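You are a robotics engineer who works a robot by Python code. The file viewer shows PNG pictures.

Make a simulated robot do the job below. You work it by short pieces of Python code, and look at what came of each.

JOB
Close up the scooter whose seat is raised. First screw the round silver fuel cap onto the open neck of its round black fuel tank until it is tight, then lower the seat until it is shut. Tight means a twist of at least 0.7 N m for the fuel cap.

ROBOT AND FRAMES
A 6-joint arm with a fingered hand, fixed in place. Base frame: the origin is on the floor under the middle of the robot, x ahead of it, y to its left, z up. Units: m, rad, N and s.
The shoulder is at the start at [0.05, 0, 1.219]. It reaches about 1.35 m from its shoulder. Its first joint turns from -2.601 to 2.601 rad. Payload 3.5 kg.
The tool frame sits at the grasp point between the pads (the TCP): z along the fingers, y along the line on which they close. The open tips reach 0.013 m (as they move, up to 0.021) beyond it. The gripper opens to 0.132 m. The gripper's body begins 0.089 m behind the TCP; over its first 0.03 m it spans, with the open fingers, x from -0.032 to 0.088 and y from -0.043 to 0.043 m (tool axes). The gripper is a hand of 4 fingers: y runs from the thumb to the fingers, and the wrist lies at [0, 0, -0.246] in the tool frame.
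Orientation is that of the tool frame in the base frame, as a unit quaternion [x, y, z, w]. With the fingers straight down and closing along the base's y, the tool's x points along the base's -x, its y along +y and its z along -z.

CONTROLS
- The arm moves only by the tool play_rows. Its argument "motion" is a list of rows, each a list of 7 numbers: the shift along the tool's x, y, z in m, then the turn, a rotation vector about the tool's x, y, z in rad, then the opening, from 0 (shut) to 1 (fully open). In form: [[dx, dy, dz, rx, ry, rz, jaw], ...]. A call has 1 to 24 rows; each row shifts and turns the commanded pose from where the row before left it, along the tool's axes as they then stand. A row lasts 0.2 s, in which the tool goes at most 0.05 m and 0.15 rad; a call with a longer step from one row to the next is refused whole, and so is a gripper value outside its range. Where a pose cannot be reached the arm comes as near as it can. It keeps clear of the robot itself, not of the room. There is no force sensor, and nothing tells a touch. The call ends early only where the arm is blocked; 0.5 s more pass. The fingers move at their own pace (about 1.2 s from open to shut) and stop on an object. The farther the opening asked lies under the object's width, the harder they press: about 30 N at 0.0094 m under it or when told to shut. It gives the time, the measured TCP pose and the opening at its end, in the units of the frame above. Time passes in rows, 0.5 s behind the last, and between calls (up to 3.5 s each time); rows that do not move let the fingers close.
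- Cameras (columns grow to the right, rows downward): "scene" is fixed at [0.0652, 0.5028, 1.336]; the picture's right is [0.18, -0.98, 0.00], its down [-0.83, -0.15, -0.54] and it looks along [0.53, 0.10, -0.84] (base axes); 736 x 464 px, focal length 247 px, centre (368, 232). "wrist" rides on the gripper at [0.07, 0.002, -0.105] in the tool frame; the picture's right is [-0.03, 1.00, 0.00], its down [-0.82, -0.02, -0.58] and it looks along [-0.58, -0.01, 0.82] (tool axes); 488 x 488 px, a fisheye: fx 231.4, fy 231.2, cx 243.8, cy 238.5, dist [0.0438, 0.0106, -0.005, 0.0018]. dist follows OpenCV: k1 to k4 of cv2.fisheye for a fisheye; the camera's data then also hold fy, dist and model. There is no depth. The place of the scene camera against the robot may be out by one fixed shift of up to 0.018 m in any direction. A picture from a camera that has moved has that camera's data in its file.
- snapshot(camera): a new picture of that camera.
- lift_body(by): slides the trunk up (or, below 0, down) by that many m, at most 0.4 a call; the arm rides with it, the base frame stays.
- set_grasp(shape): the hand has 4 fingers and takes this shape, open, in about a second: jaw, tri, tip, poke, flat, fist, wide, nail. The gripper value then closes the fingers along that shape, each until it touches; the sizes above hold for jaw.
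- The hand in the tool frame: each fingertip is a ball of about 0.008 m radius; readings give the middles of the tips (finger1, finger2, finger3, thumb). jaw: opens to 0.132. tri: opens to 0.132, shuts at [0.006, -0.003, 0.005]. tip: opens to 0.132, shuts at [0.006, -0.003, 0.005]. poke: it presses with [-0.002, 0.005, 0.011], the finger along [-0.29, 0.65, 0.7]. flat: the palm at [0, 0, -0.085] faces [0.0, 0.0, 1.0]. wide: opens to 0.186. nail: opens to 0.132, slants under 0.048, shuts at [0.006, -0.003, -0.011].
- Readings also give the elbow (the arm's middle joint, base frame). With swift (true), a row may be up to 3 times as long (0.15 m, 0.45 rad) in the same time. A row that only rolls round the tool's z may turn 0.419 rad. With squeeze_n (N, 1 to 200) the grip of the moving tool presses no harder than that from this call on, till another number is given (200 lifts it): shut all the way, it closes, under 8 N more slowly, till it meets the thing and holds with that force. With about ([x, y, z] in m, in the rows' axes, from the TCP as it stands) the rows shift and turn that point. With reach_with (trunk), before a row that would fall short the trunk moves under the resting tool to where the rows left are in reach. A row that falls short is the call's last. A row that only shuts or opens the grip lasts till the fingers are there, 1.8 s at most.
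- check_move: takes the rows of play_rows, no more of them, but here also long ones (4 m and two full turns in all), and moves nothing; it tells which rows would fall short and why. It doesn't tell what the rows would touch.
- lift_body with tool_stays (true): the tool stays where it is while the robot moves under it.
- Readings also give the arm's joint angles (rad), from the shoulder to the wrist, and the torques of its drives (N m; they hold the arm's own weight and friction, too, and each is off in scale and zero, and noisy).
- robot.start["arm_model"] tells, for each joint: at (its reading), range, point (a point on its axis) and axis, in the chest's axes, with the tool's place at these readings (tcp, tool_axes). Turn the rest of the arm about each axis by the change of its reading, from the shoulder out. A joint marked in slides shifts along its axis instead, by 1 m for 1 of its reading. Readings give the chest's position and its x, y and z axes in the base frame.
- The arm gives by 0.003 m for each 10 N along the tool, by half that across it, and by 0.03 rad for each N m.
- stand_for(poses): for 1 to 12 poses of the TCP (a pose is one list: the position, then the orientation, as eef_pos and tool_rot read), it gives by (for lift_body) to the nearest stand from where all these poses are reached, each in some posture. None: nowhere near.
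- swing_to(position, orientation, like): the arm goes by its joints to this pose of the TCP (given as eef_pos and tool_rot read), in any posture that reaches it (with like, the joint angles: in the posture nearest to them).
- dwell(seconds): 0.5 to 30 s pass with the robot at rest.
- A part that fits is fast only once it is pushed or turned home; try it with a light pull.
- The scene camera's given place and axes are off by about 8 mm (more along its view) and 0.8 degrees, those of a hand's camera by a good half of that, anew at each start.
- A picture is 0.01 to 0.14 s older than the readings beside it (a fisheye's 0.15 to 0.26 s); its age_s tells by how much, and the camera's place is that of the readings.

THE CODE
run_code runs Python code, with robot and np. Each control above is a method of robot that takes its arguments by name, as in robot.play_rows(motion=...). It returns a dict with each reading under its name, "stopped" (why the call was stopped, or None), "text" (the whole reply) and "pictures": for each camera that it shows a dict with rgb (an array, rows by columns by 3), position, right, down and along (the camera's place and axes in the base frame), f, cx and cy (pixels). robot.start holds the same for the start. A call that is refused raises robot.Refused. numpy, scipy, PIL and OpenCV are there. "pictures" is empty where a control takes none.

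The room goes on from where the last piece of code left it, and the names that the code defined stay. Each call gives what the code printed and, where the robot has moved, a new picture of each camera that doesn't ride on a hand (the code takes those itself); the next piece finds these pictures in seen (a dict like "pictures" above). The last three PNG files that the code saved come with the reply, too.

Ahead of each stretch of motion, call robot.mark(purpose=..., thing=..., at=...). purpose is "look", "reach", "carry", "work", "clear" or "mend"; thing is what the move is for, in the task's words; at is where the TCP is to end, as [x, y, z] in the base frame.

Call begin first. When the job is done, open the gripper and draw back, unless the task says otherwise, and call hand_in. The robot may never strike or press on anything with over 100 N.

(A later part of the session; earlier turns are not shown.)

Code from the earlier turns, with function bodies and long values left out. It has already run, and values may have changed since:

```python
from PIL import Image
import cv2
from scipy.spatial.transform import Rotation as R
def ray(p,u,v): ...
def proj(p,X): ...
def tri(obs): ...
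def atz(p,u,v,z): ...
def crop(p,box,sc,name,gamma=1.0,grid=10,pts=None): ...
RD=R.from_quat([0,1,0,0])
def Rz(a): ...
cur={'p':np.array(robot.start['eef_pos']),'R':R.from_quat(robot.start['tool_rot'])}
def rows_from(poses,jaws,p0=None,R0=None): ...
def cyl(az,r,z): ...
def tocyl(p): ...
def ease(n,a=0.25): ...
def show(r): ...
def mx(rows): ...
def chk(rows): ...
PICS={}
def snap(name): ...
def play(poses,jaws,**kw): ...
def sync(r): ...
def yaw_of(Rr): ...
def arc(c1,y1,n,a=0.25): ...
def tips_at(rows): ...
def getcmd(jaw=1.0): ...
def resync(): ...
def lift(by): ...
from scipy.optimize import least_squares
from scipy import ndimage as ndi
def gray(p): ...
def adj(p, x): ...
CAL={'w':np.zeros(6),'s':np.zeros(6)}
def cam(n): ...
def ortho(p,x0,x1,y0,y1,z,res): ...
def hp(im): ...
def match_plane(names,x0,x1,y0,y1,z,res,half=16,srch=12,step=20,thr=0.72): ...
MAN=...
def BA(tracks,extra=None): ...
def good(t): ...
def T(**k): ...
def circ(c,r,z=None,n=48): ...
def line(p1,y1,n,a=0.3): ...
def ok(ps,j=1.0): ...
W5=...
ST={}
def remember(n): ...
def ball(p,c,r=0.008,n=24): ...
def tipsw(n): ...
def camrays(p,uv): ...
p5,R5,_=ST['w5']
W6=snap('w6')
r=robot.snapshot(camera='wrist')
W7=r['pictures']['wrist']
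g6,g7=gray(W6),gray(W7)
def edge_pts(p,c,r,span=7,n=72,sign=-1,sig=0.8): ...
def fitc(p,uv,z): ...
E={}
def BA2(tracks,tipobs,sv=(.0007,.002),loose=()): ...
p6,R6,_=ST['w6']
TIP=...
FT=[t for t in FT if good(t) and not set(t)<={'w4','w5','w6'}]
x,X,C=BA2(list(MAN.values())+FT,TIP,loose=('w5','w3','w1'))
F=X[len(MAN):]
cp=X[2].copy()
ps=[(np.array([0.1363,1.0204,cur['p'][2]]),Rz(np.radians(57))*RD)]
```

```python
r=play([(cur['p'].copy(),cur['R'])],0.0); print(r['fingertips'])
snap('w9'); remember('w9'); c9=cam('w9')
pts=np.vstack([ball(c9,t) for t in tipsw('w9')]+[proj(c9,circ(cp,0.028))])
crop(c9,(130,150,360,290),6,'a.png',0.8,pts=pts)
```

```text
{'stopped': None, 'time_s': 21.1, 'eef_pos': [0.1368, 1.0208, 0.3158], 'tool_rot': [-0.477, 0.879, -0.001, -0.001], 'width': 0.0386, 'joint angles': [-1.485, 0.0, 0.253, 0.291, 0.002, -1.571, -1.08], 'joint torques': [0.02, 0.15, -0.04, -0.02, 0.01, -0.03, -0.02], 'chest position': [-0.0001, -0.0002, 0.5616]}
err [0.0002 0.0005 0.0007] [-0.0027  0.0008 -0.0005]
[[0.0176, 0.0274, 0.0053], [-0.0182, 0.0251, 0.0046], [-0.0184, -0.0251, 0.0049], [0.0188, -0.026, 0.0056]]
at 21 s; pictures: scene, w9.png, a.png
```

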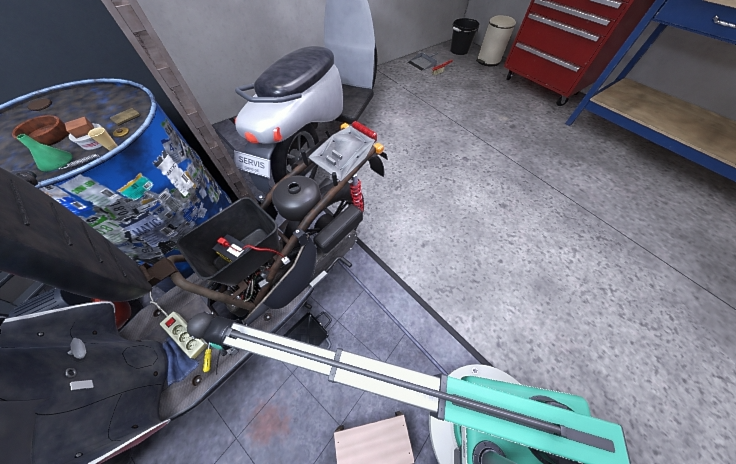

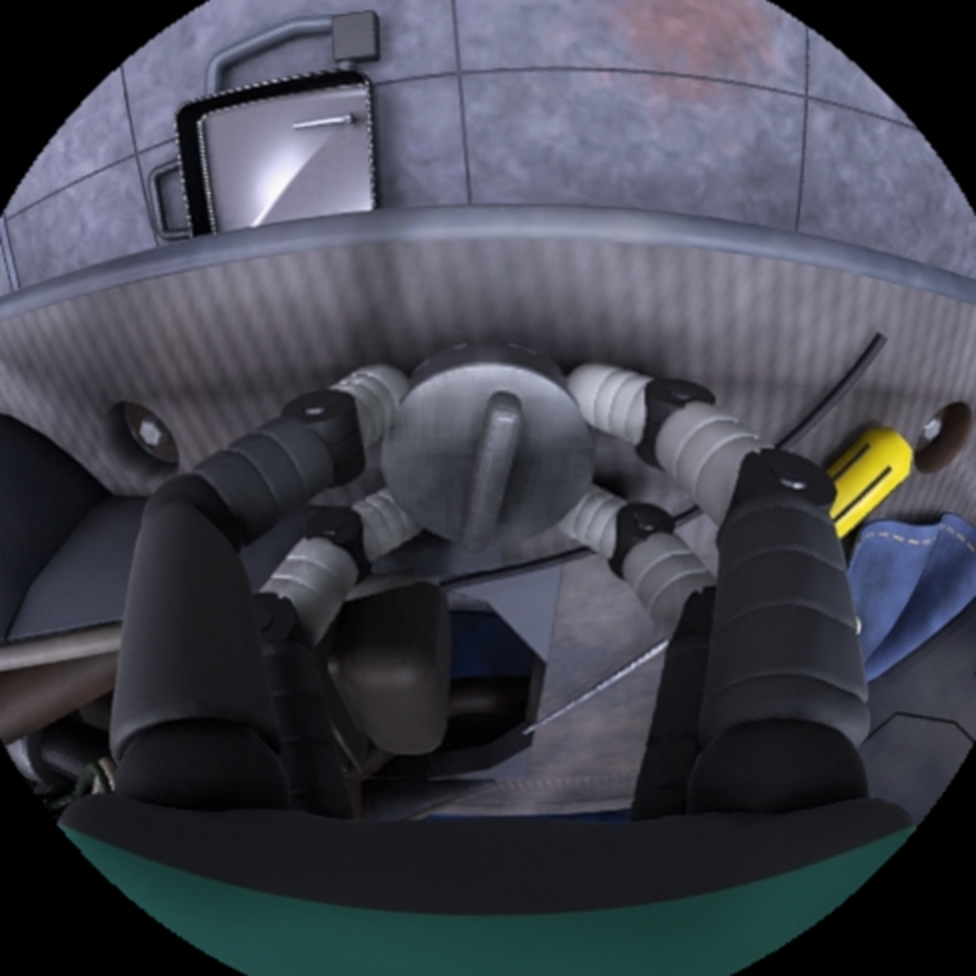

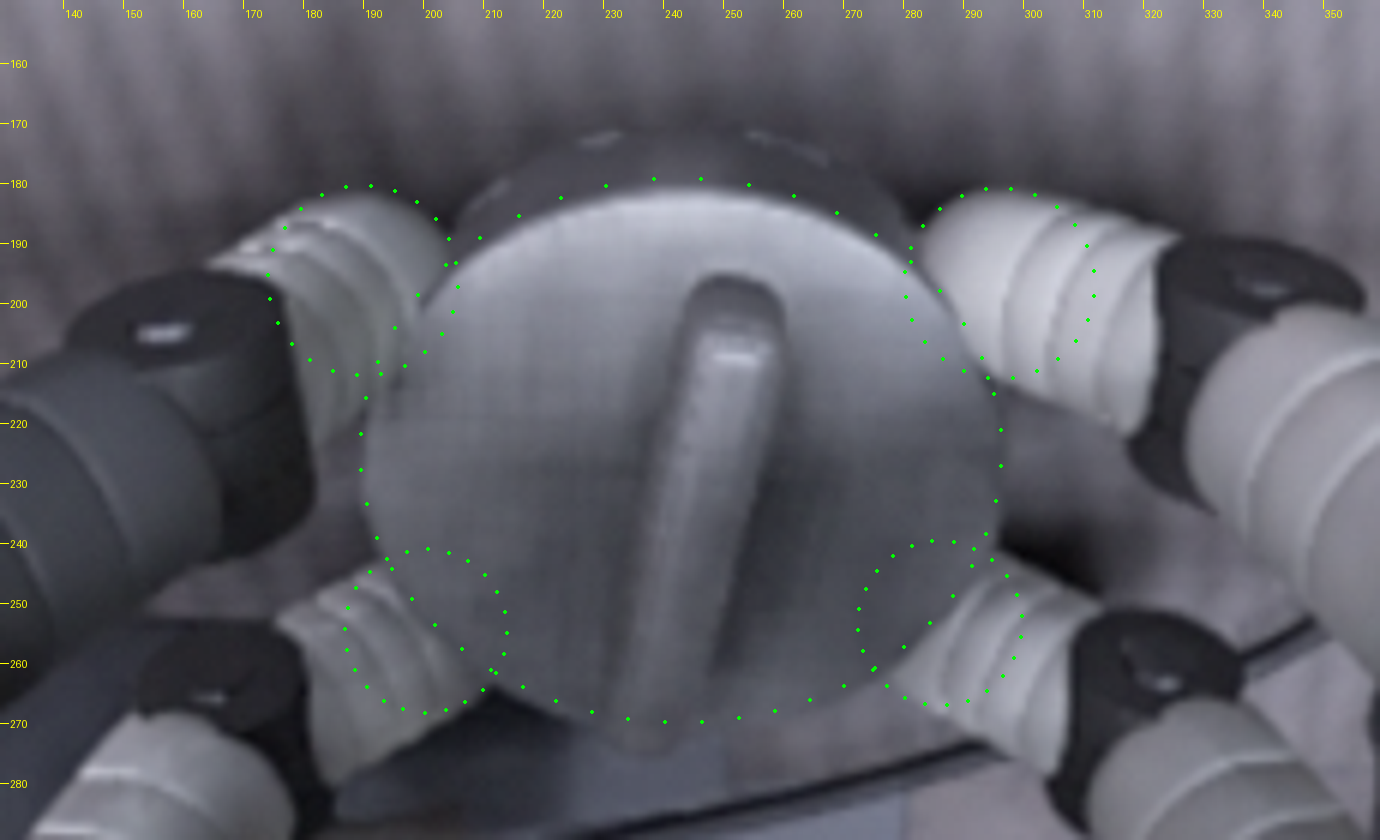

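```python
robot.mark(purpose='carry',thing='fuel cap',at=[0.638,0.883,0.65])
lift(0.055); snap('w10'); remember('w10')
g0,g1=gray(PICS['w9']),gray(PICS['w10'])
print(cur['last']['fingertips'])
crop(PICS['w10'],(130,150,360,290),6,'a.png',0.8)
print('posts',T(s0=(333.5,174),w1=(271,168.5),w2=(283,214)),T(s0=(303,152.5),w1=(283,248),w2=(294,310)))
print('bucket rim',T(s0=(277,226),w1=(393,143),w2=(447,170)))
```

```text
{'stopped': None, 'time_s': 22.3, 'eef_pos': [0.1364, 1.0204, 0.3705], 'tool_rot': [-0.477, 0.879, 0.0, -0.001], 'width': 0.0386, 'joint angles': [-1.485, 0.0, 0.253, 0.291, 0.002, -1.571, -1.08], 'joint torques': [0.17, 0.13, 0.03, -0.13, -0.01, 0.0, -0.01], 'chest position': [0.0, 0.0007, 0.6171]}
cmd [0.1362 1.0198 0.3697]
[[0.0176, 0.0274, 0.0053], [-0.0185, 0.0254, 0.0038], [-0.0189, -0.0251, 0.0033], [0.0186, -0.0258, 0.0036]]
posts (array([0.691 , 0.743 , 0.6744]), [0.0024, 0.0017, 0.0007]) (array([0.794 , 0.8924, 0.6712]), [0.0058, 0.0032, 0.0027])
bucket rim (array([0.4678, 0.8895, 0.6313]), [0.0031, 0.0028, 0.0008])
at 22 s; pictures: scene, w10.png, a.png
```

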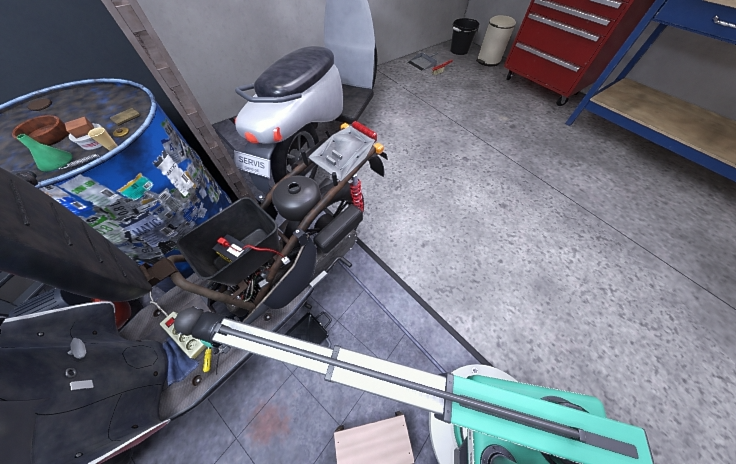

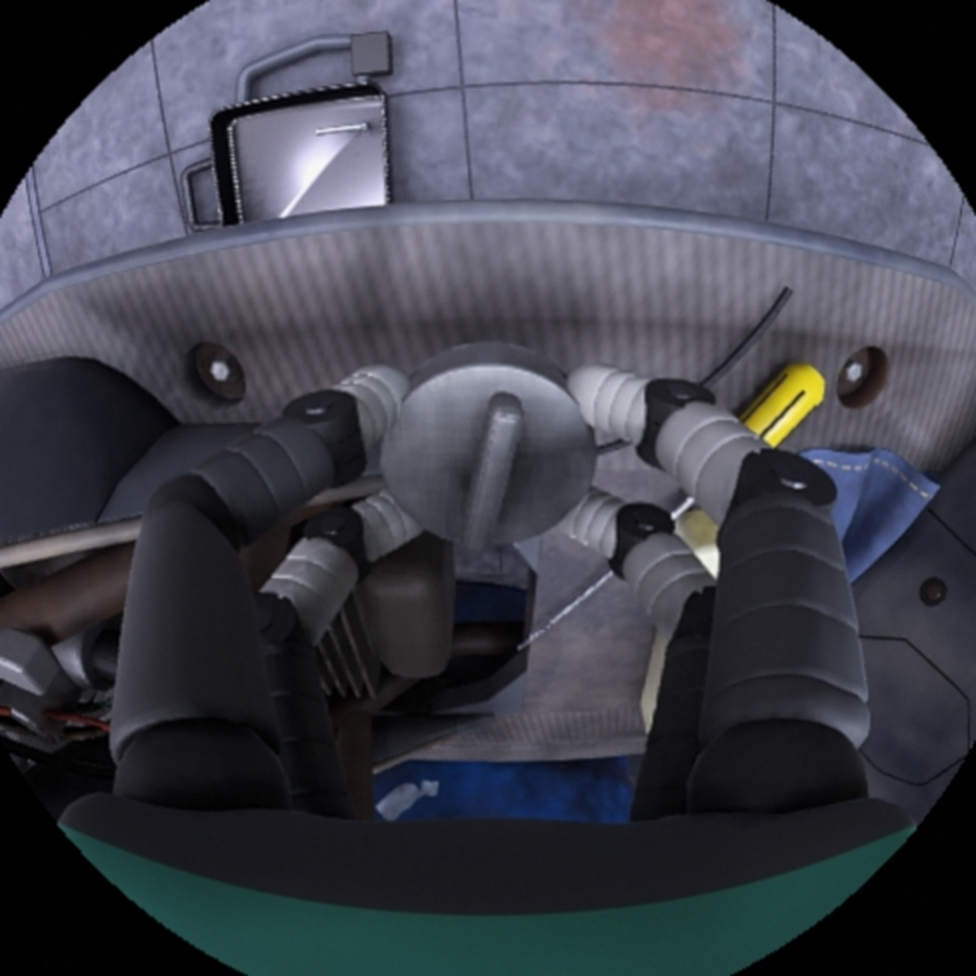

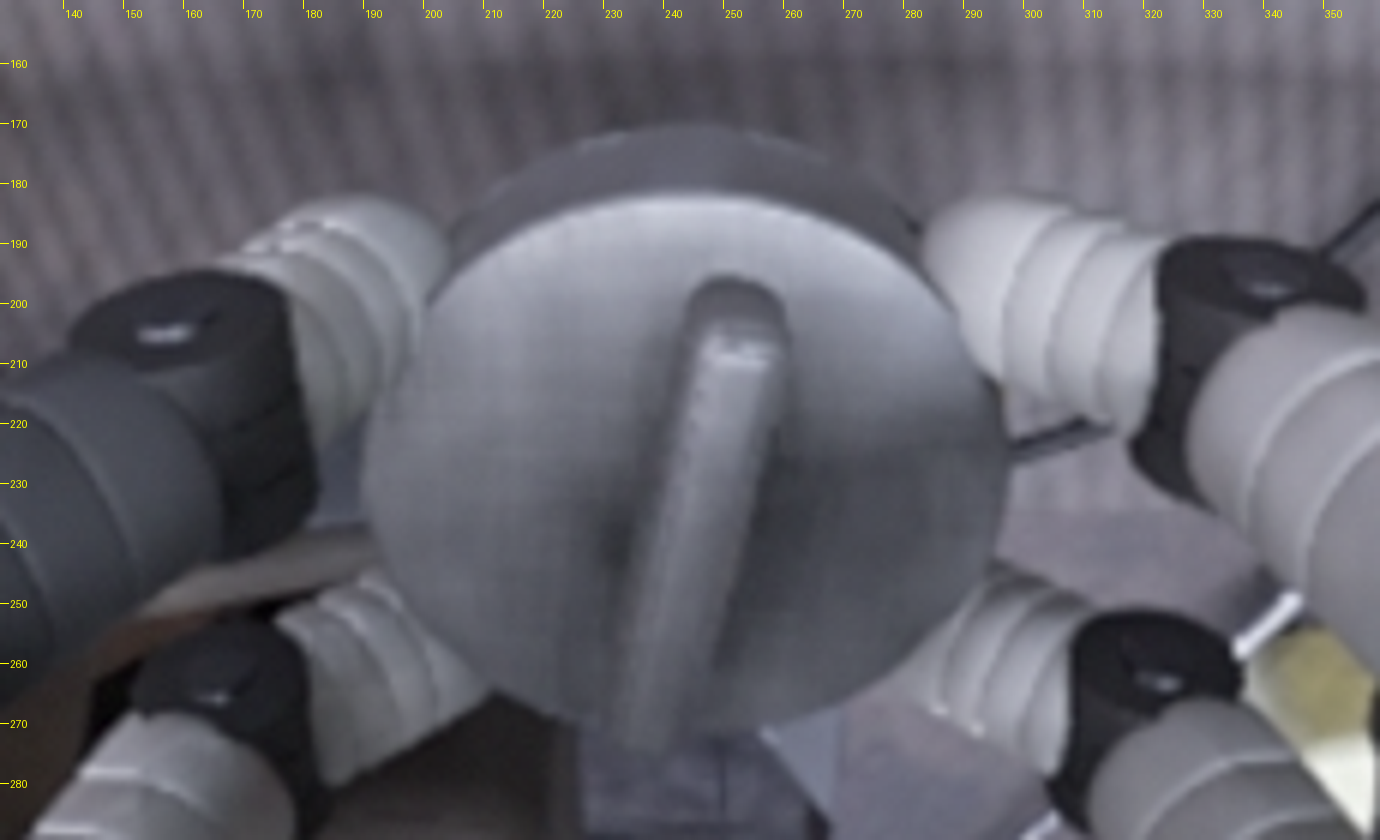

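```python
c0=tocyl(cur['p'])
ps=arc([c0[0],0.87,c0[2]],np.radians(85),6,0.3)
assert ok(ps,0.0); play(ps,0.0)
lift(0.375)
NECK=np.array([0.638,0.883,0.645]); azn=tocyl(NECK)[0]; print(np.degrees(azn))
Y0=azn+np.radians(76)
tgt=NECK+0.05*np.array([np.cos(Y0),np.sin(Y0),0]); tgt[2]=cur['p'][2]
ps=line(tgt,Y0,14,0.25)
assert ok(ps,0.0); play(ps,0.0)
```

```text
(6, np.float64(0.0342), np.float64(0.1089)) every row is in reach
{'stopped': None, 'time_s': 24.1, 'eef_pos': [0.1222, 0.8688, 0.3699], 'tool_rot': [-0.674, 0.739, -0.001, 0.0], 'width': 0.0387, 'joint angles': [-1.487, 0.0, 0.178, 0.215, 0.0, -1.573, -1.562], 'joint torques': [-0.25, 0.11, 0.19, 0.35, 0.0, -0.1, 0.02], 'chest position': [0.0, 0.0007, 0.6171]}
err [-0.0011  0.0019  0.0002] [-0.0015 -0.0014 -0.0047]
{'stopped': None, 'time_s': 28.9, 'eef_pos': [0.1236, 0.8659, 0.7468], 'tool_rot': [-0.674, 0.739, -0.001, 0.0], 'width': 0.0386, 'joint angles': [-1.487, 0.0, 0.178, 0.215, 0.0, -1.573, -1.562], 'joint torques': [-0.02, 0.16, -0.23, 0.03, -0.01, -0.02, -0.02], 'chest position': [0.0008, -0.0001, 0.9928]}
cmd [0.1232 0.8678 0.7448]
56.339891048813186
(14, np.float64(0.0437), np.float64(0.0745)) every row is in reach
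{'stopped': None, 'time_s': 32.2, 'eef_pos': [0.6049, 0.9206, 0.7454], 'tool_rot': [0.914, -0.406, 0.0, 0.001], 'width': 0.0387, 'joint angles': [-1.03, 0.0, 0.281, 0.312, -0.002, -1.573, -2.847], 'joint torques': [0.28, 0.16, -0.32, -0.21, -0.12, 0.11, 0.02], 'chest position': [0.0008, -0.0001, 0.9928]}
err [0.0006 0.0006 0.0006] [-0.0018  0.0008 -0.0042]
at 32 s; pictures: scene
```

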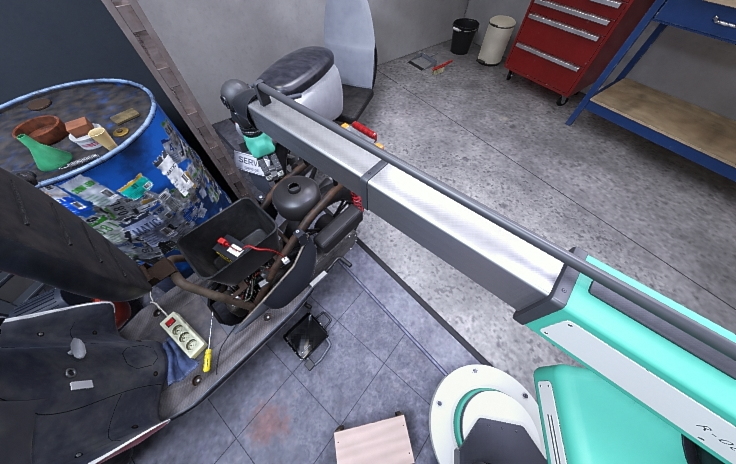

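```python
snap('w11'); remember('w11'); c=cam('w11')
uv=proj(c,NECK)[0]; print(uv)
b=(int(uv[0])-50,int(uv[1])-45,int(uv[0])+50,int(uv[1])+45)
crop(c,b,12,'a.png',0.7,pts=proj(c,circ(NECK,0.021)))
```

```text
[242.17418752 112.898775  ]
at 32 s; pictures: w11.png, a.png
```

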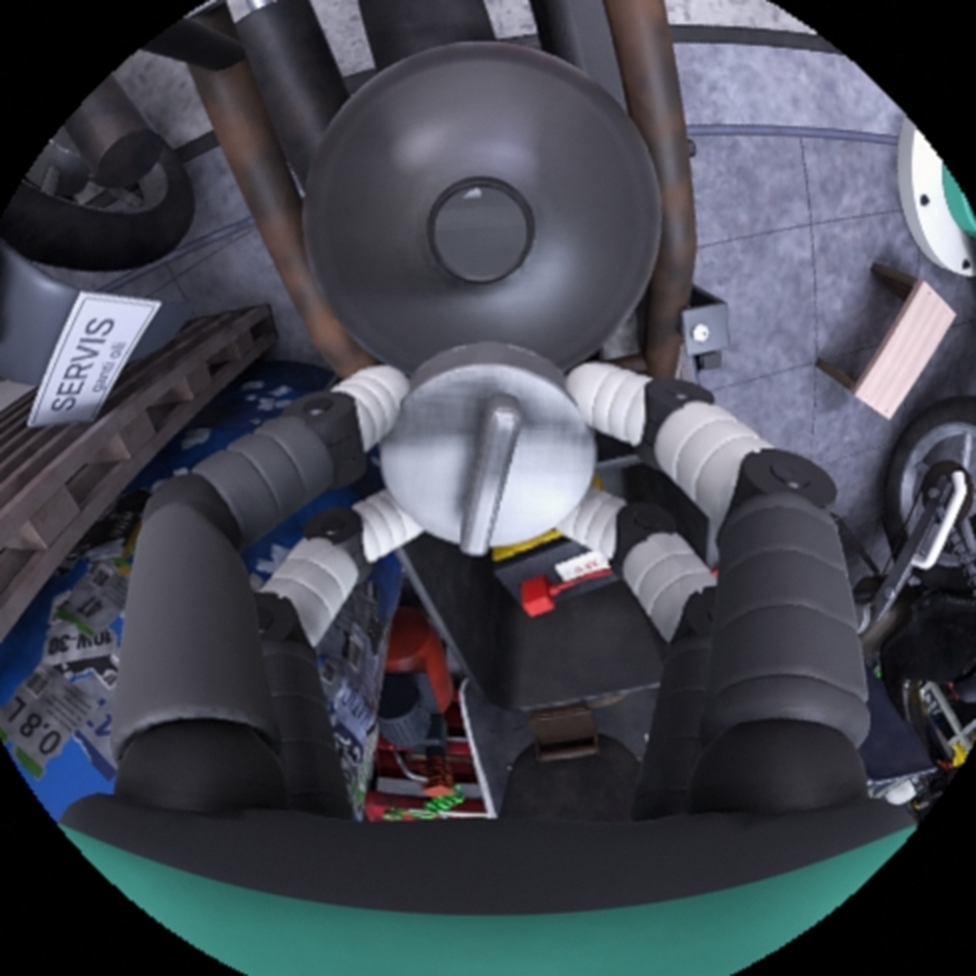

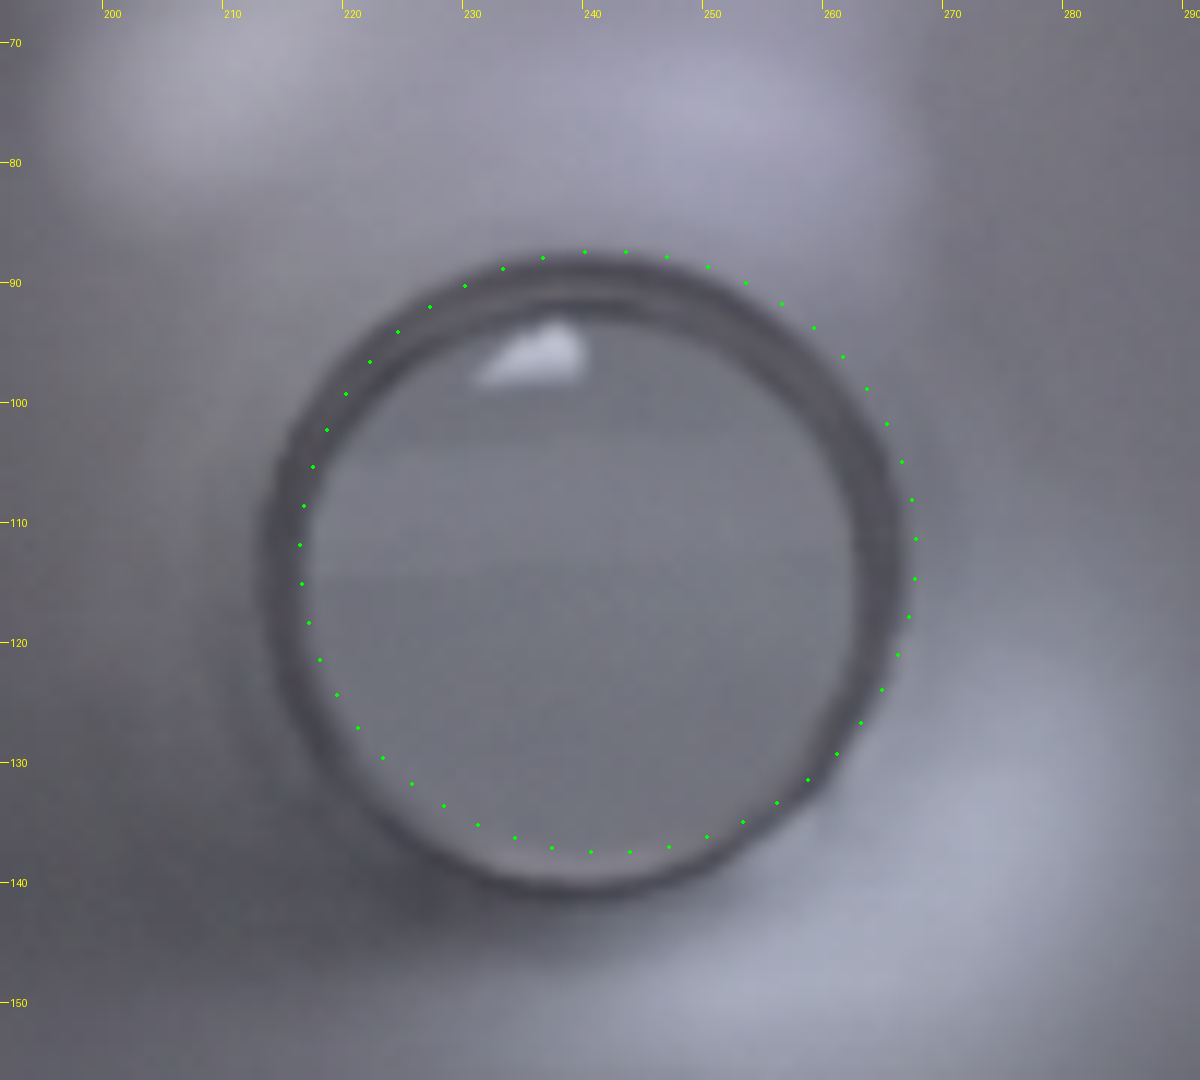

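```python
crop(c,(325,135,385,195),12,'a.png',0.7)
MAN['boltL']['w11']=(350.3,165.8)
MAN['neck']['w11']=(240,115.3)
MAN['boltR']={'s0':(260.3,196.6),'w1':(359,216.6)}
FT=match_plane(['w11','w6','w5','w4','w3','w2','w1','w0','s0'],-0.6,2.2,-0.8,1.3,0,0.004,step=20); FT=[t for t in FT if good(t) and not set(t)<={'w4','w5','w6'}]
print(len(FT),{n:sum(n in t for t in FT) for n in PICS})
x,X,C=BA2(list(MAN.values())+FT,TIP,loose=('w5','w3','w1'))
for (k,t),v in zip(MAN.items(),X): print(k,v.round(4),{n:(proj(C[n],v)[0]-uv).round(1).tolist() for n,uv in t.items()})
NK=X[4].copy()
def sheet(items,name,gamma=0.7):
    ims=[]
    for p,cen,half,pts in items:
        u,v=proj(p,cen)[0]; crop(p,(int(u)-half,int(v)-half,int(u)+half,int(v)+half),600/(2*half),'t.png',gamma,pts=proj(p,pts) if pts is not None else None); ims.append(np.array(Image.open('t.png'))[:598,:598])
    import os; os.remove('t.png')
    if len(ims)==4: Image.fromarray(np.vstack([np.hstack(ims[:2]),np.hstack(ims[2:])])).save(name)
    else: Image.fromarray(np.hstack(ims)).save(name)
P=np.r_[circ(NK,0.0215,n=36),circ(NK,0.0215,NK[2]-0.016,n=18)]
sheet([(C['s0'],NK,12,P),(C['w1'],NK,20,P),(C['w2'],NK,25,P),(C['w11'],NK,40,P)],'b.png')
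```

```text
325 {'w1': 158, 's1': 0, 'w2': 117, 'w3': 36, 'w4': 13, 'w0': 281, 's0': 314, 'w5': 4, 'w6': 3, 'w7': 0, 'w8': 0, 'w9': 0, 'w10': 0, 'w11': 26}
mount [ 0.0002  0.0005  0.0054  0.001   0.0029 -0.0029] sd [0.0004 0.0003 0.0007 0.0016 0.0015 0.0015] scene [-0.0051  0.0091  0.0146 -0.0092  0.005   0.0157]
w0 [ 0.0001 -0.0001  0.0005  0.0014  0.001   0.0002]
w1 [-0.0012 -0.0014  0.0009 -0.0008 -0.0034  0.0005]
w11 [-0.     -0.0001 -0.0001 -0.0014  0.0004  0.0019]
w2 [ 0.0004  0.0004 -0.0013  0.0007 -0.0005 -0.0024]
w3 [-0.002  -0.0009 -0.0013 -0.0001 -0.0036  0.0045]
w4 [-0.     -0.0003  0.0003 -0.0001 -0.0001  0.0005]
w5 [-0.0045 -0.0045 -0.0024  0.0006  0.0076 -0.0096]
w6 [-0.0001 -0.      0.0003 -0.0004 -0.0002  0.0003]
boltA [0.2369 0.9539 0.2915] {'s0': [-0.0, -0.3], 'w1': [-0.0, -0.2], 'w2': [0.1, -0.0], 'w3': [-0.1, 0.2], 'w4': [0.0, -0.2], 'w5': [0.2, -0.1], 'w6': [-0.1, 0.1]}
boltB [-0.0127  1.1172  0.2949] {'s0': [0.4, -0.2], 'w1': [0.1, -0.1], 'w3': [-0.1, 0.1], 'w5': [0.0, 0.4], 'w6': [0.0, -0.3]}
cap [0.1362 1.0205 0.315 ] {'s0': [-0.3, -0.0], 'w1': [0.1, 0.1], 'w2': [0.4, 0.3], 'w3': [-0.1, 0.2], 'w4': [0.0, -0.1], 'w5': [-0.2, 0.0], 'w6': [0.0, -0.1]}
boltL [0.492  0.8413 0.5728] {'s0': [-1.0, -0.2], 'w1': [-1.2, -0.3], 'w2': [0.3, -0.3], 'w3': [-0.1, 0.1], 'w11': [-0.1, 0.2]}
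neck [0.6375 0.886  0.64  ] {'s0': [-0.6, 0.5], 'w1': [0.2, 0.2], 'w11': [0.0, -0.2]}
wire [0.0156 1.0548 0.3034] {'w5': [0.0, -0.2], 'w4': [-0.1, 0.1], 'w3': [0.6, -0.7], 'w1': [0.3, -0.1], 'w6': [-0.1, 0.4]}
boltR [0.6248 1.0368 0.5714] {'s0': [-0.4, -0.3], 'w1': [-0.1, -0.2]}
at 32 s; pictures: a.png, b.png
```

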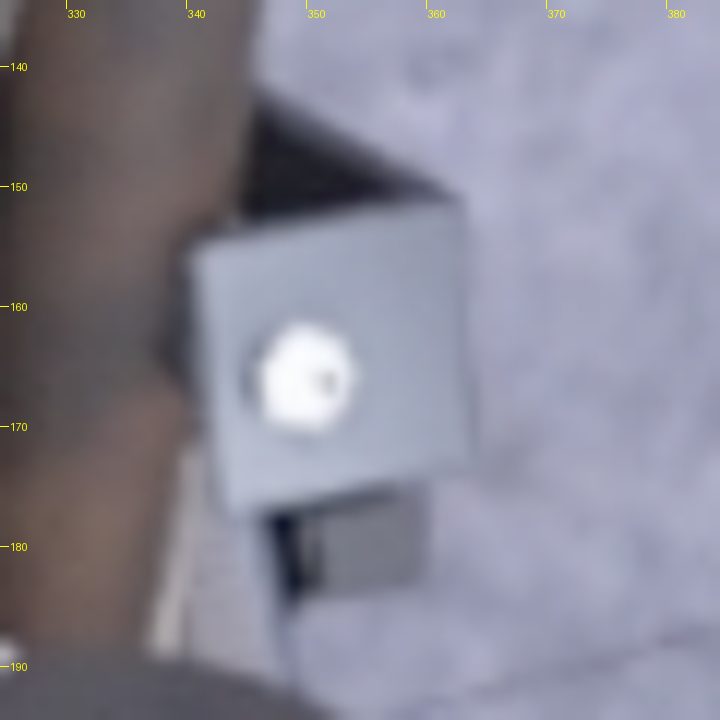

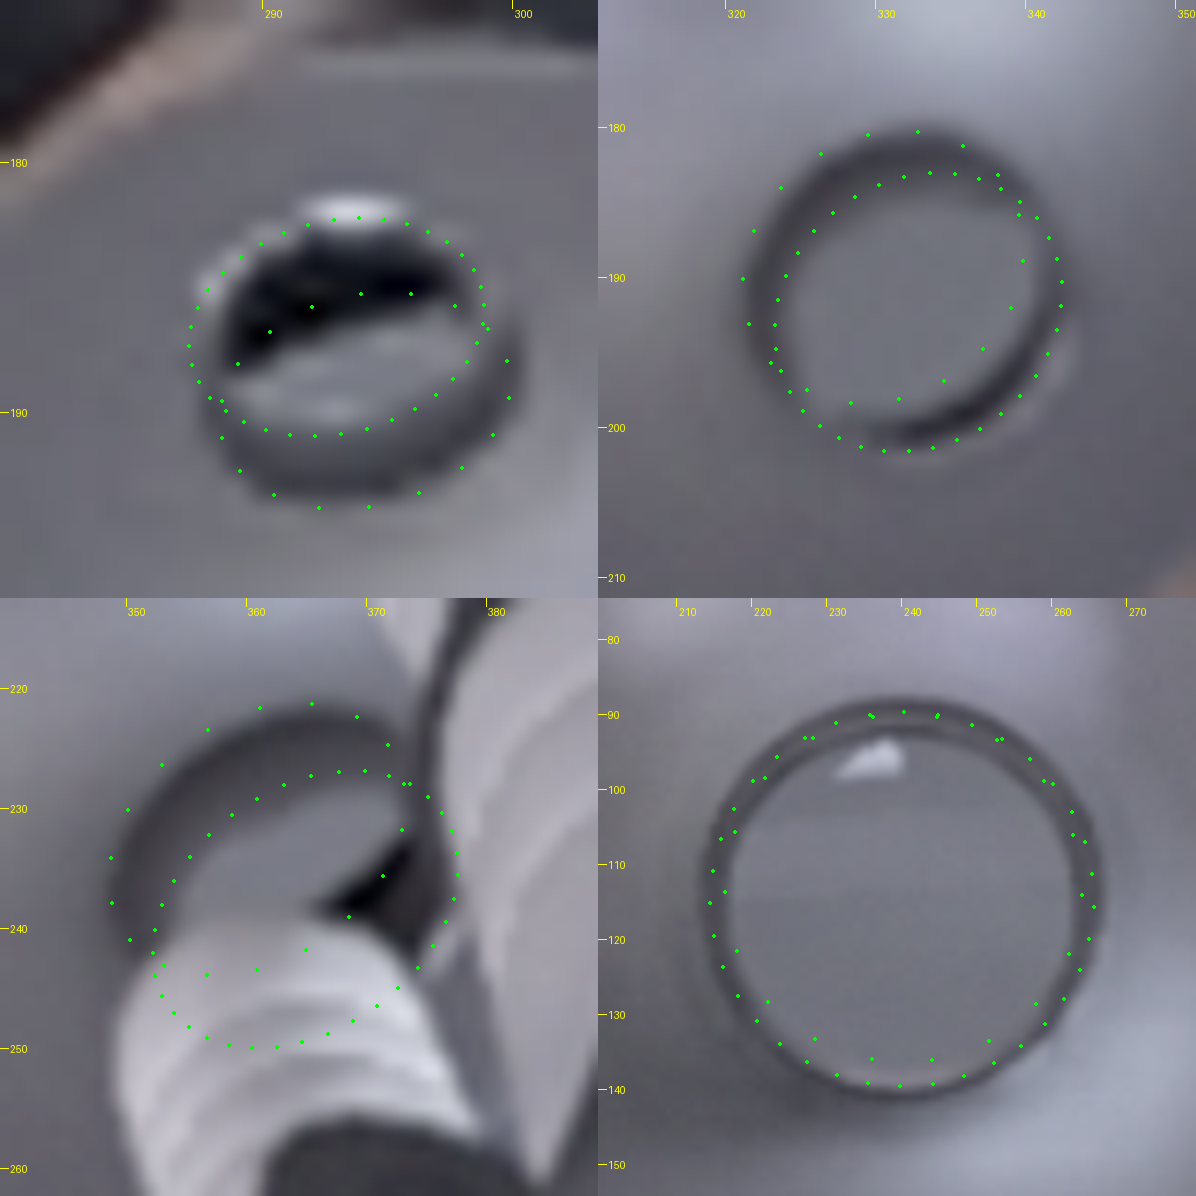

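```python
CAL['w']=x[:6].copy();CAL['s']=x[6:12].copy()
# nominal mount in tool frame, averaged over readings
ms=[];Rs=[]
for n,(p,Rr,f) in ST.items():
    q=PICS[n]; ms.append(Rr.inv().apply(q['position']-p)); Rs.append((Rr.inv()*R.from_matrix(np.array([q['right'],q['down'],q['along']]).T)).as_quat(canonical=True))
print(np.round(ms,4)); mp=np.mean(ms,0); mR=R.from_quat(Rs).mean(); print(mp,mR.as_matrix().T.round(4))
def camT(n):
    q=dict(PICS[n]); q['position']=mp; q['right'],q['down'],q['along']=mR.as_matrix().T; return adj(q,CAL['w'])
ct=camT('w11')
print('tips',proj(ct,[[.018,-.0489,.005],[.018,.0489,.005],[-.018,-.0489,.005],[-.018,.0489,.005]])-TIP['w6'][1])
uv,st=edge_pts(ct,np.array([0,0,0.0005]),0.028,span=4,n=120); uv=uv[st>8]; print(len(uv))
for z in (-0.002,0,0.002): print('cap',z,fitc(ct,uv,z))
CAPUV=uv
c=cam('w11'); NK=np.array([0.6375,0.886,0.642])
uv,st=edge_pts(c,NK,0.0225,span=2.2,n=72,sign=1); NUV=uv[st>2]; print(len(NUV))
print('neck world',fitc(c,NUV,0.642),fitc(C['w11'],NUV,0.642))
for z in (0.100,0.103,0.106): print('neck tool',z,fitc(ct,NUV,z))
for rr in (0.024,0.025,0.026,0.027):
    o,d=ray(ct,243,170.7); t=(rr-o[0])/d[0]; print('skirt r',rr,(o+t*d).round(4))
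crop(ct,(180,160,310,285),9,'a.png',0.8,pts=proj(ct,np.r_[circ([0,0,0.0005],0.028),circ([0,0,0.016],0.025,n=72)]))
```

```text
[[ 0.069   0.0023 -0.1048]
 [ 0.0701  0.0016 -0.104 ]
 [ 0.0702  0.0017 -0.1037]
 [ 0.0702  0.0017 -0.1037]
 [ 0.0695  0.0012 -0.1045]
 [ 0.0688  0.0018 -0.1037]]
[ 0.06962951  0.00174    -0.10407194] [[-2.470e-02  9.997e-01 -4.000e-04]
 [-8.158e-01 -2.040e-02 -5.780e-01]
 [-5.778e-01 -1.400e-02  8.161e-01]]
tips [[-0.22435902 -0.04733365]
 [-0.51919668 -0.76963056]
 [-1.36818952 -0.69935712]
 [-1.02000583 -1.92409539]]
103
cap -0.002 (array([0.0001, 0.0002, 0.0277]), np.float64(0.00022))
cap 0 (array([-0.0012,  0.0002,  0.0282]), np.float64(0.00025))
cap 0.002 (array([-0.0025,  0.0002,  0.0288]), np.float64(0.00022))
68
neck world (array([0.638 , 0.8858, 0.0227]), np.float64(0.00015)) (array([0.6377, 0.8858, 0.0227]), np.float64(0.00016))
neck tool 0.1 (array([ 0.0486, -0.0015,  0.0224]), np.float64(0.00017))
neck tool 0.103 (array([ 0.0484, -0.0015,  0.0227]), np.float64(0.00015))
neck tool 0.106 (array([ 0.0481, -0.0016,  0.0231]), np.float64(0.00015))
skirt r 0.024 [0.024  0.0006 0.0258]
skirt r 0.025 [0.025  0.0007 0.0228]
skirt r 0.026 [0.026  0.0007 0.0198]
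skirt r 0.027 [0.027  0.0007 0.0168]
at 32 s; pictures: a.png
```

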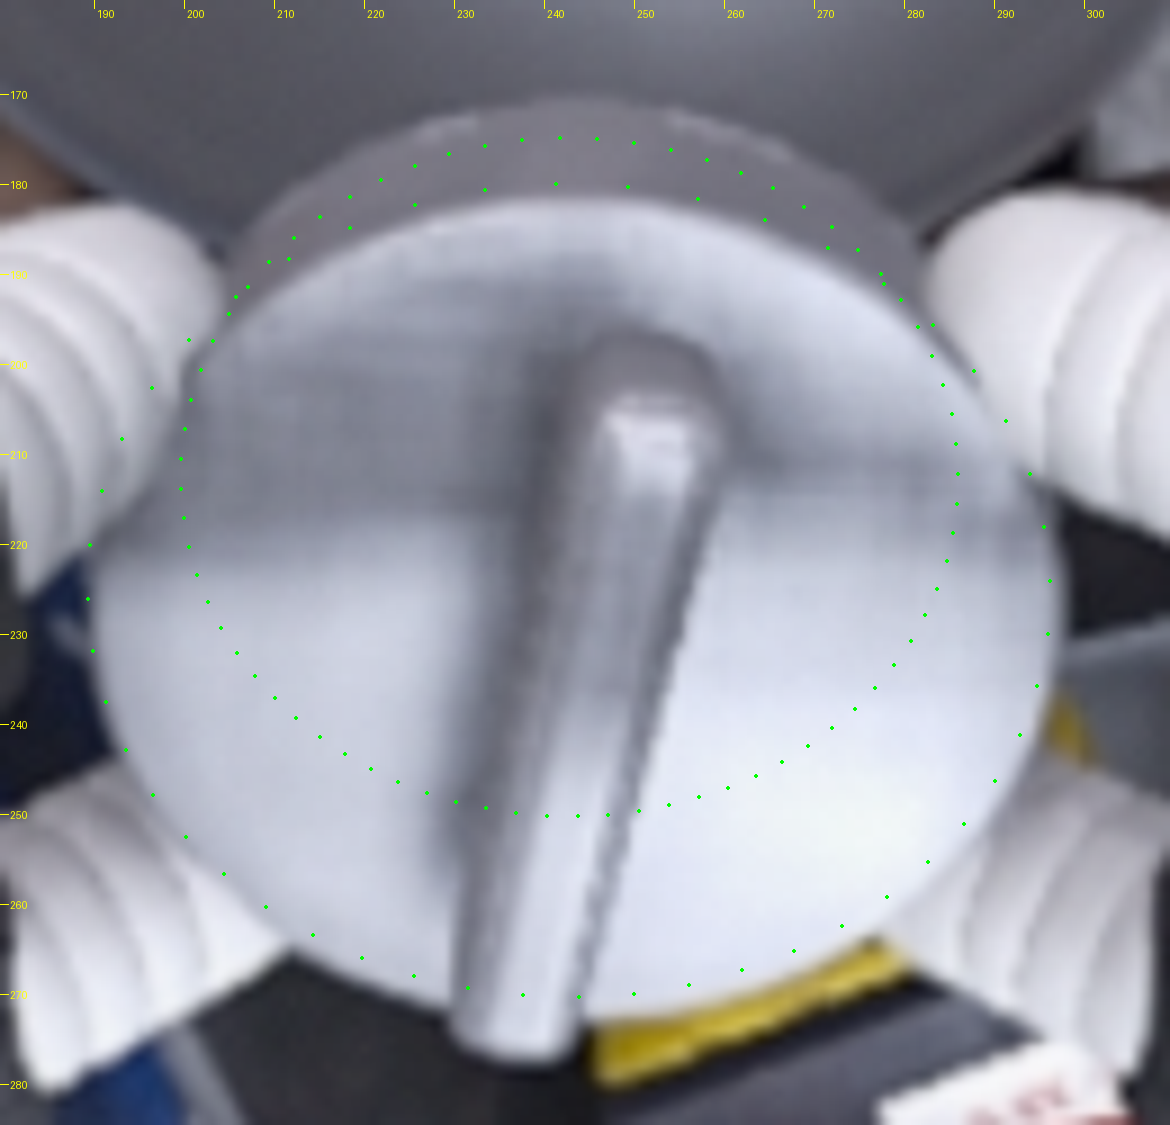

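```python
robot.mark(purpose='carry',thing='fuel cap',at=[0.638,0.8855,0.65])
ps=line([0.6382,0.8853,cur['p'][2]],Y0,3,0.4)
assert ok(ps,0.0); play(ps,0.0)
lift(0.665-0.745)
```

```text
(3, np.float64(0.0241), np.float64(0.0)) every row is in reach
{'stopped': None, 'time_s': 33.4, 'eef_pos': [0.6377, 0.8853, 0.7449], 'tool_rot': [0.914, -0.406, 0.0, 0.0], 'width': 0.0387, 'joint angles': [-0.984, 0.0, 0.276, 0.307, -0.002, -1.573, -2.89], 'joint torques': [-0.39, 0.15, 0.01, 0.2, -0.11, -0.05, 0.01], 'chest position': [0.0008, -0.0, 0.9928]}
err [-0.0005  0.      0.0001] [-0.     -0.     -0.0042]
{'stopped': None, 'time_s': 34.9, 'eef_pos': [0.6386, 0.8856, 0.665], 'tool_rot': [0.914, -0.406, 0.001, 0.0], 'width': 0.0387, 'joint angles': [-0.984, 0.0, 0.276, 0.307, -0.002, -1.573, -2.89], 'joint torques': [-0.01, 0.13, -0.08, 0.32, -0.05, 0.01, -0.02], 'chest position': [-0.0011, -0.0003, 0.9118]}
cmd [0.6383 0.8853 0.6647]
at 35 s; pictures: scene
```

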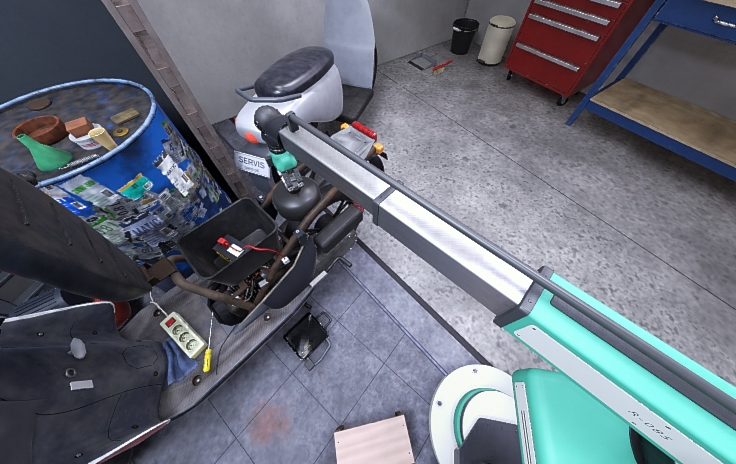

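```python
snap('w12'); remember('w12'); c=cam('w12'); ct=camT('w12')
print('boltL pred',proj(c,X[3]))
crop(c,(110,40,380,290),5,'a.png',0.7,pts=proj(c,np.r_[circ(NK,0.0227),circ(NK,0.0227,0.626),X[3:4]]))
PICS['s2']=seen['scene']; crop(cam('s2'),(265,150,325,215),16,'b.png',0.7,pts=proj(cam('s2'),circ(NK,0.0227,n=24)))
```

```text
boltL pred [[369.73830156 233.18681976]]
at 35 s; pictures: w12.png, a.png, b.png
```

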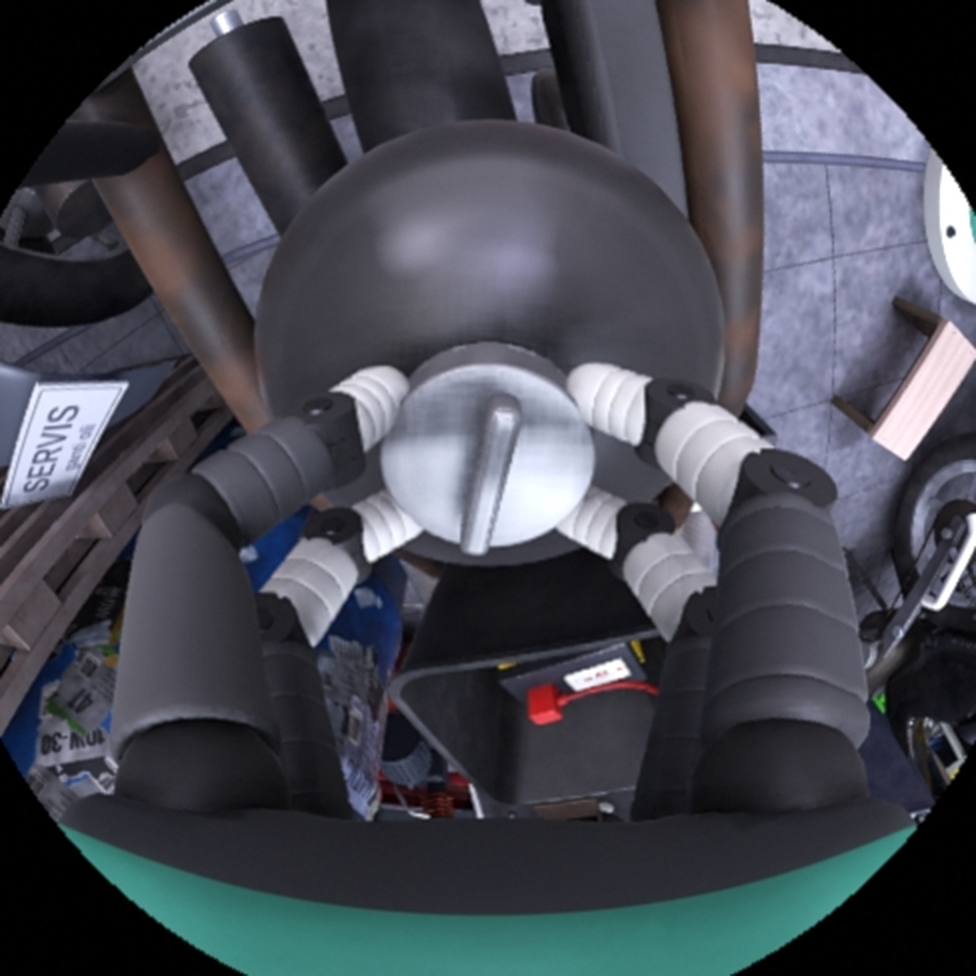

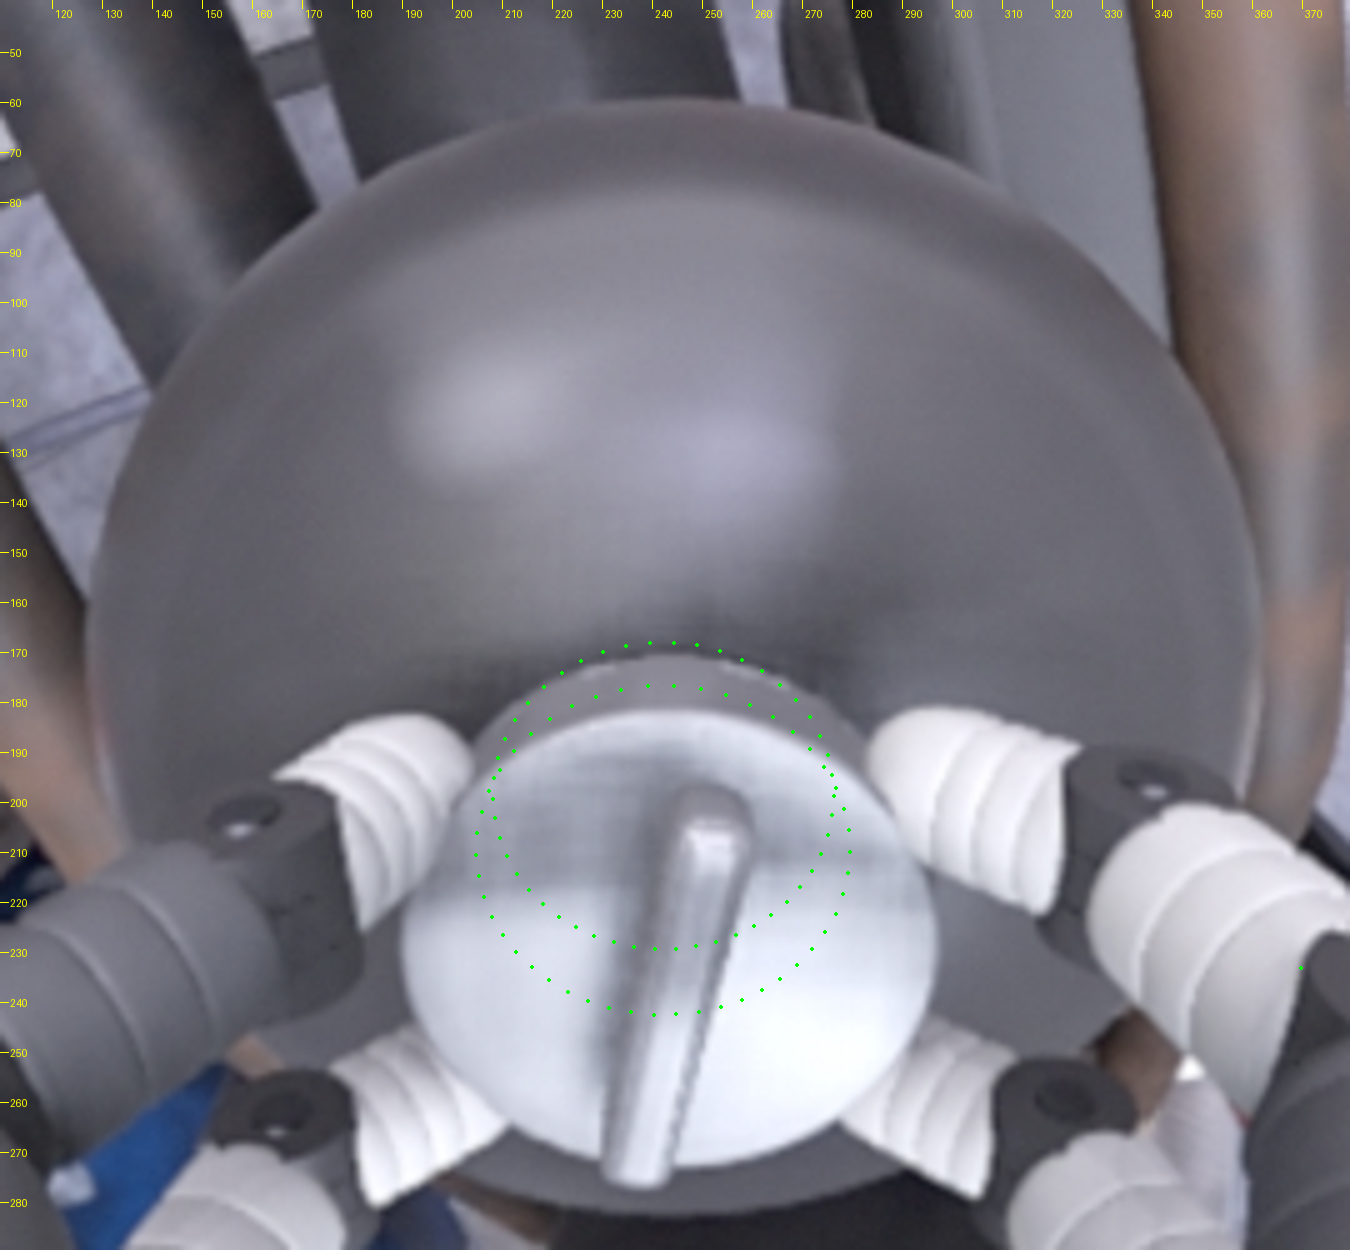

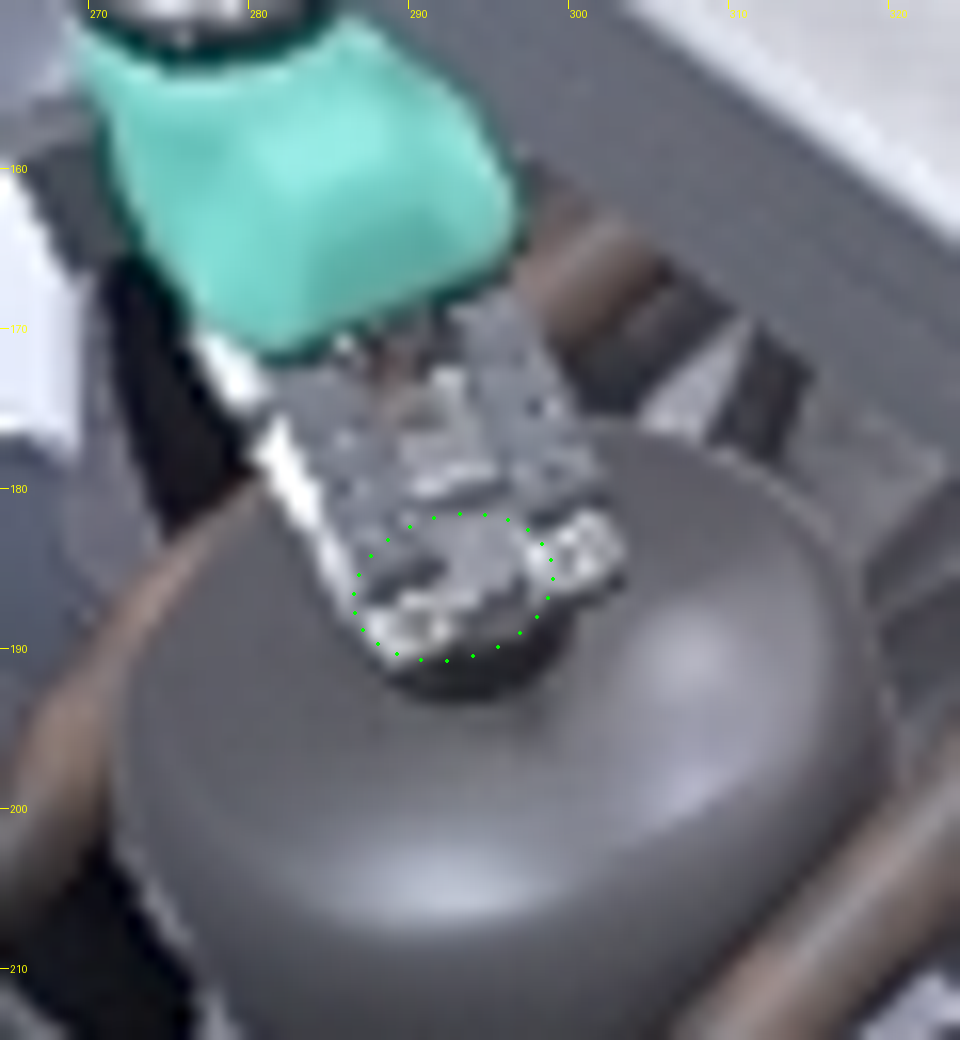

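```python
def tor_res(p,uv,cx,cy,zc,a,b):
    o=np.array(p['position']); d=camrays(p,uv)@np.array([p['right'],p['down'],p['along']])
    t0=(zc-o[2])/d[:,2]; ts=t0[:,None]+np.linspace(-0.05,0.05,201)[None]
    P=o+ts[...,None]*d[:,None,:]; rr=np.hypot(P[...,0]-cx,P[...,1]-cy)
    return np.hypot(rr-a,P[...,2]-zc).min(1)-b
def sil(p,cx,cy,zc,a,b,n=120):
    o=np.array(p['position']); out=[]
    for th in np.linspace(0,2*np.pi,n,endpoint=False):
        e=np.array([np.cos(th),np.sin(th),0]); c=np.array([cx,cy,zc])+a*e; v=o-c; vr,vz=v@e,v[2]; L=np.hypot(vr,vz); ph=np.arctan2(vz,vr)
        cand=[ph+np.arccos(b/L),ph-np.arccos(b/L)]; ph=max(cand,key=np.cos)
        out.append(c+b*(np.cos(ph)*e+np.sin(ph)*np.array([0,0,1])))
    return proj(p,np.array(out))
def sil_edges(p,uv,span,thr=3):
    rgb=[ndi.gaussian_filter(p['rgb'][...,k].astype(np.float32),0.7) for k in range(3)]; c2=uv.mean(0); out=[]
    for q in uv:
        d=(q-c2)/np.linalg.norm(q-c2); s=np.arange(-span,span,0.1); P=q+np.outer(s,d)
        dv=np.sqrt(sum((np.gradient(ndi.map_coordinates(g,[P[:,1],P[:,0]],order=3))*10)**2 for g in rgb)/3); i=dv.argmax()
        if dv[i]>thr and 2<i<len(s)-3: out.append(P[i])
    return np.array(out)
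m11=np.array([(241,20.5),(330.5,105),(151.5,110),(180,42),(305,42),(290,180),(190,181)])
m12=np.array([(245,59),(127,165),(361.5,170),(245,282.5),(180,77),(310,77),(333,240),(139,119),(343,108)])
c11,c12=camT('w11'),camT('w12')
def fit2(u1,u2,x0):
    f=lambda q:np.r_[tor_res(c11,u1,q[0],q[1],q[2],q[5],q[6]),tor_res(c12,u2,q[3],q[4],q[2]-0.080,q[5],q[6]),(q[6]-0.03)*0.02]
    s=least_squares(f,x0,loss='cauchy',f_scale=0.0004); return s.x,np.median(abs(s.fun))
q,e=fit2(m11,m12,[0.048,-0.0015,0.155,0,0,0.06,0.03]); print(q.round(4),e)
u1=sil_edges(c11,sil(c11,q[0],q[1],q[2],q[5],q[6]),2); u2=sil_edges(c12,sil(c12,q[3],q[4],q[2]-.08,q[5],q[6]),2)
q,e=fit2(u1,u2,q); print(q.round(4),e,len(u1),len(u2)); TQ=q
crop(c12,(110,40,380,290),5,'a.png',0.7,pts=sil(c12,q[3],q[4],q[2]-.08,q[5],q[6]))
def tank(n,g):
    p=camT(n); g=np.array(g,float)
    for span in (3,1.5):
        u=sil_edges(p,sil(p,*g,TQ[5],TQ[6],n=200),span)
        s=least_squares(lambda a:tor_res(p,u,*a,TQ[5],TQ[6]),g,loss='cauchy',f_scale=0.0003); g=s.x
    return g.round(5),len(u),np.median(abs(s.fun)).round(5)
print(tank('w12',[q[3],q[4],q[2]-.08]),tank('w11',q[:3]))
```

```text
[ 0.049  -0.0013  0.144  -0.0006  0.001   0.0588  0.0312] 0.0003415752641945345
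[ 0.0479 -0.0017  0.1419 -0.0011  0.0011  0.0652  0.0248] 0.00014870509774031655 97 92
(array([-0.00113,  0.00118,  0.06195]), 145, np.float64(0.00018)) (array([ 0.0479 , -0.00173,  0.14178]), 151, np.float64(0.0001))
at 35 s; pictures: a.png
```

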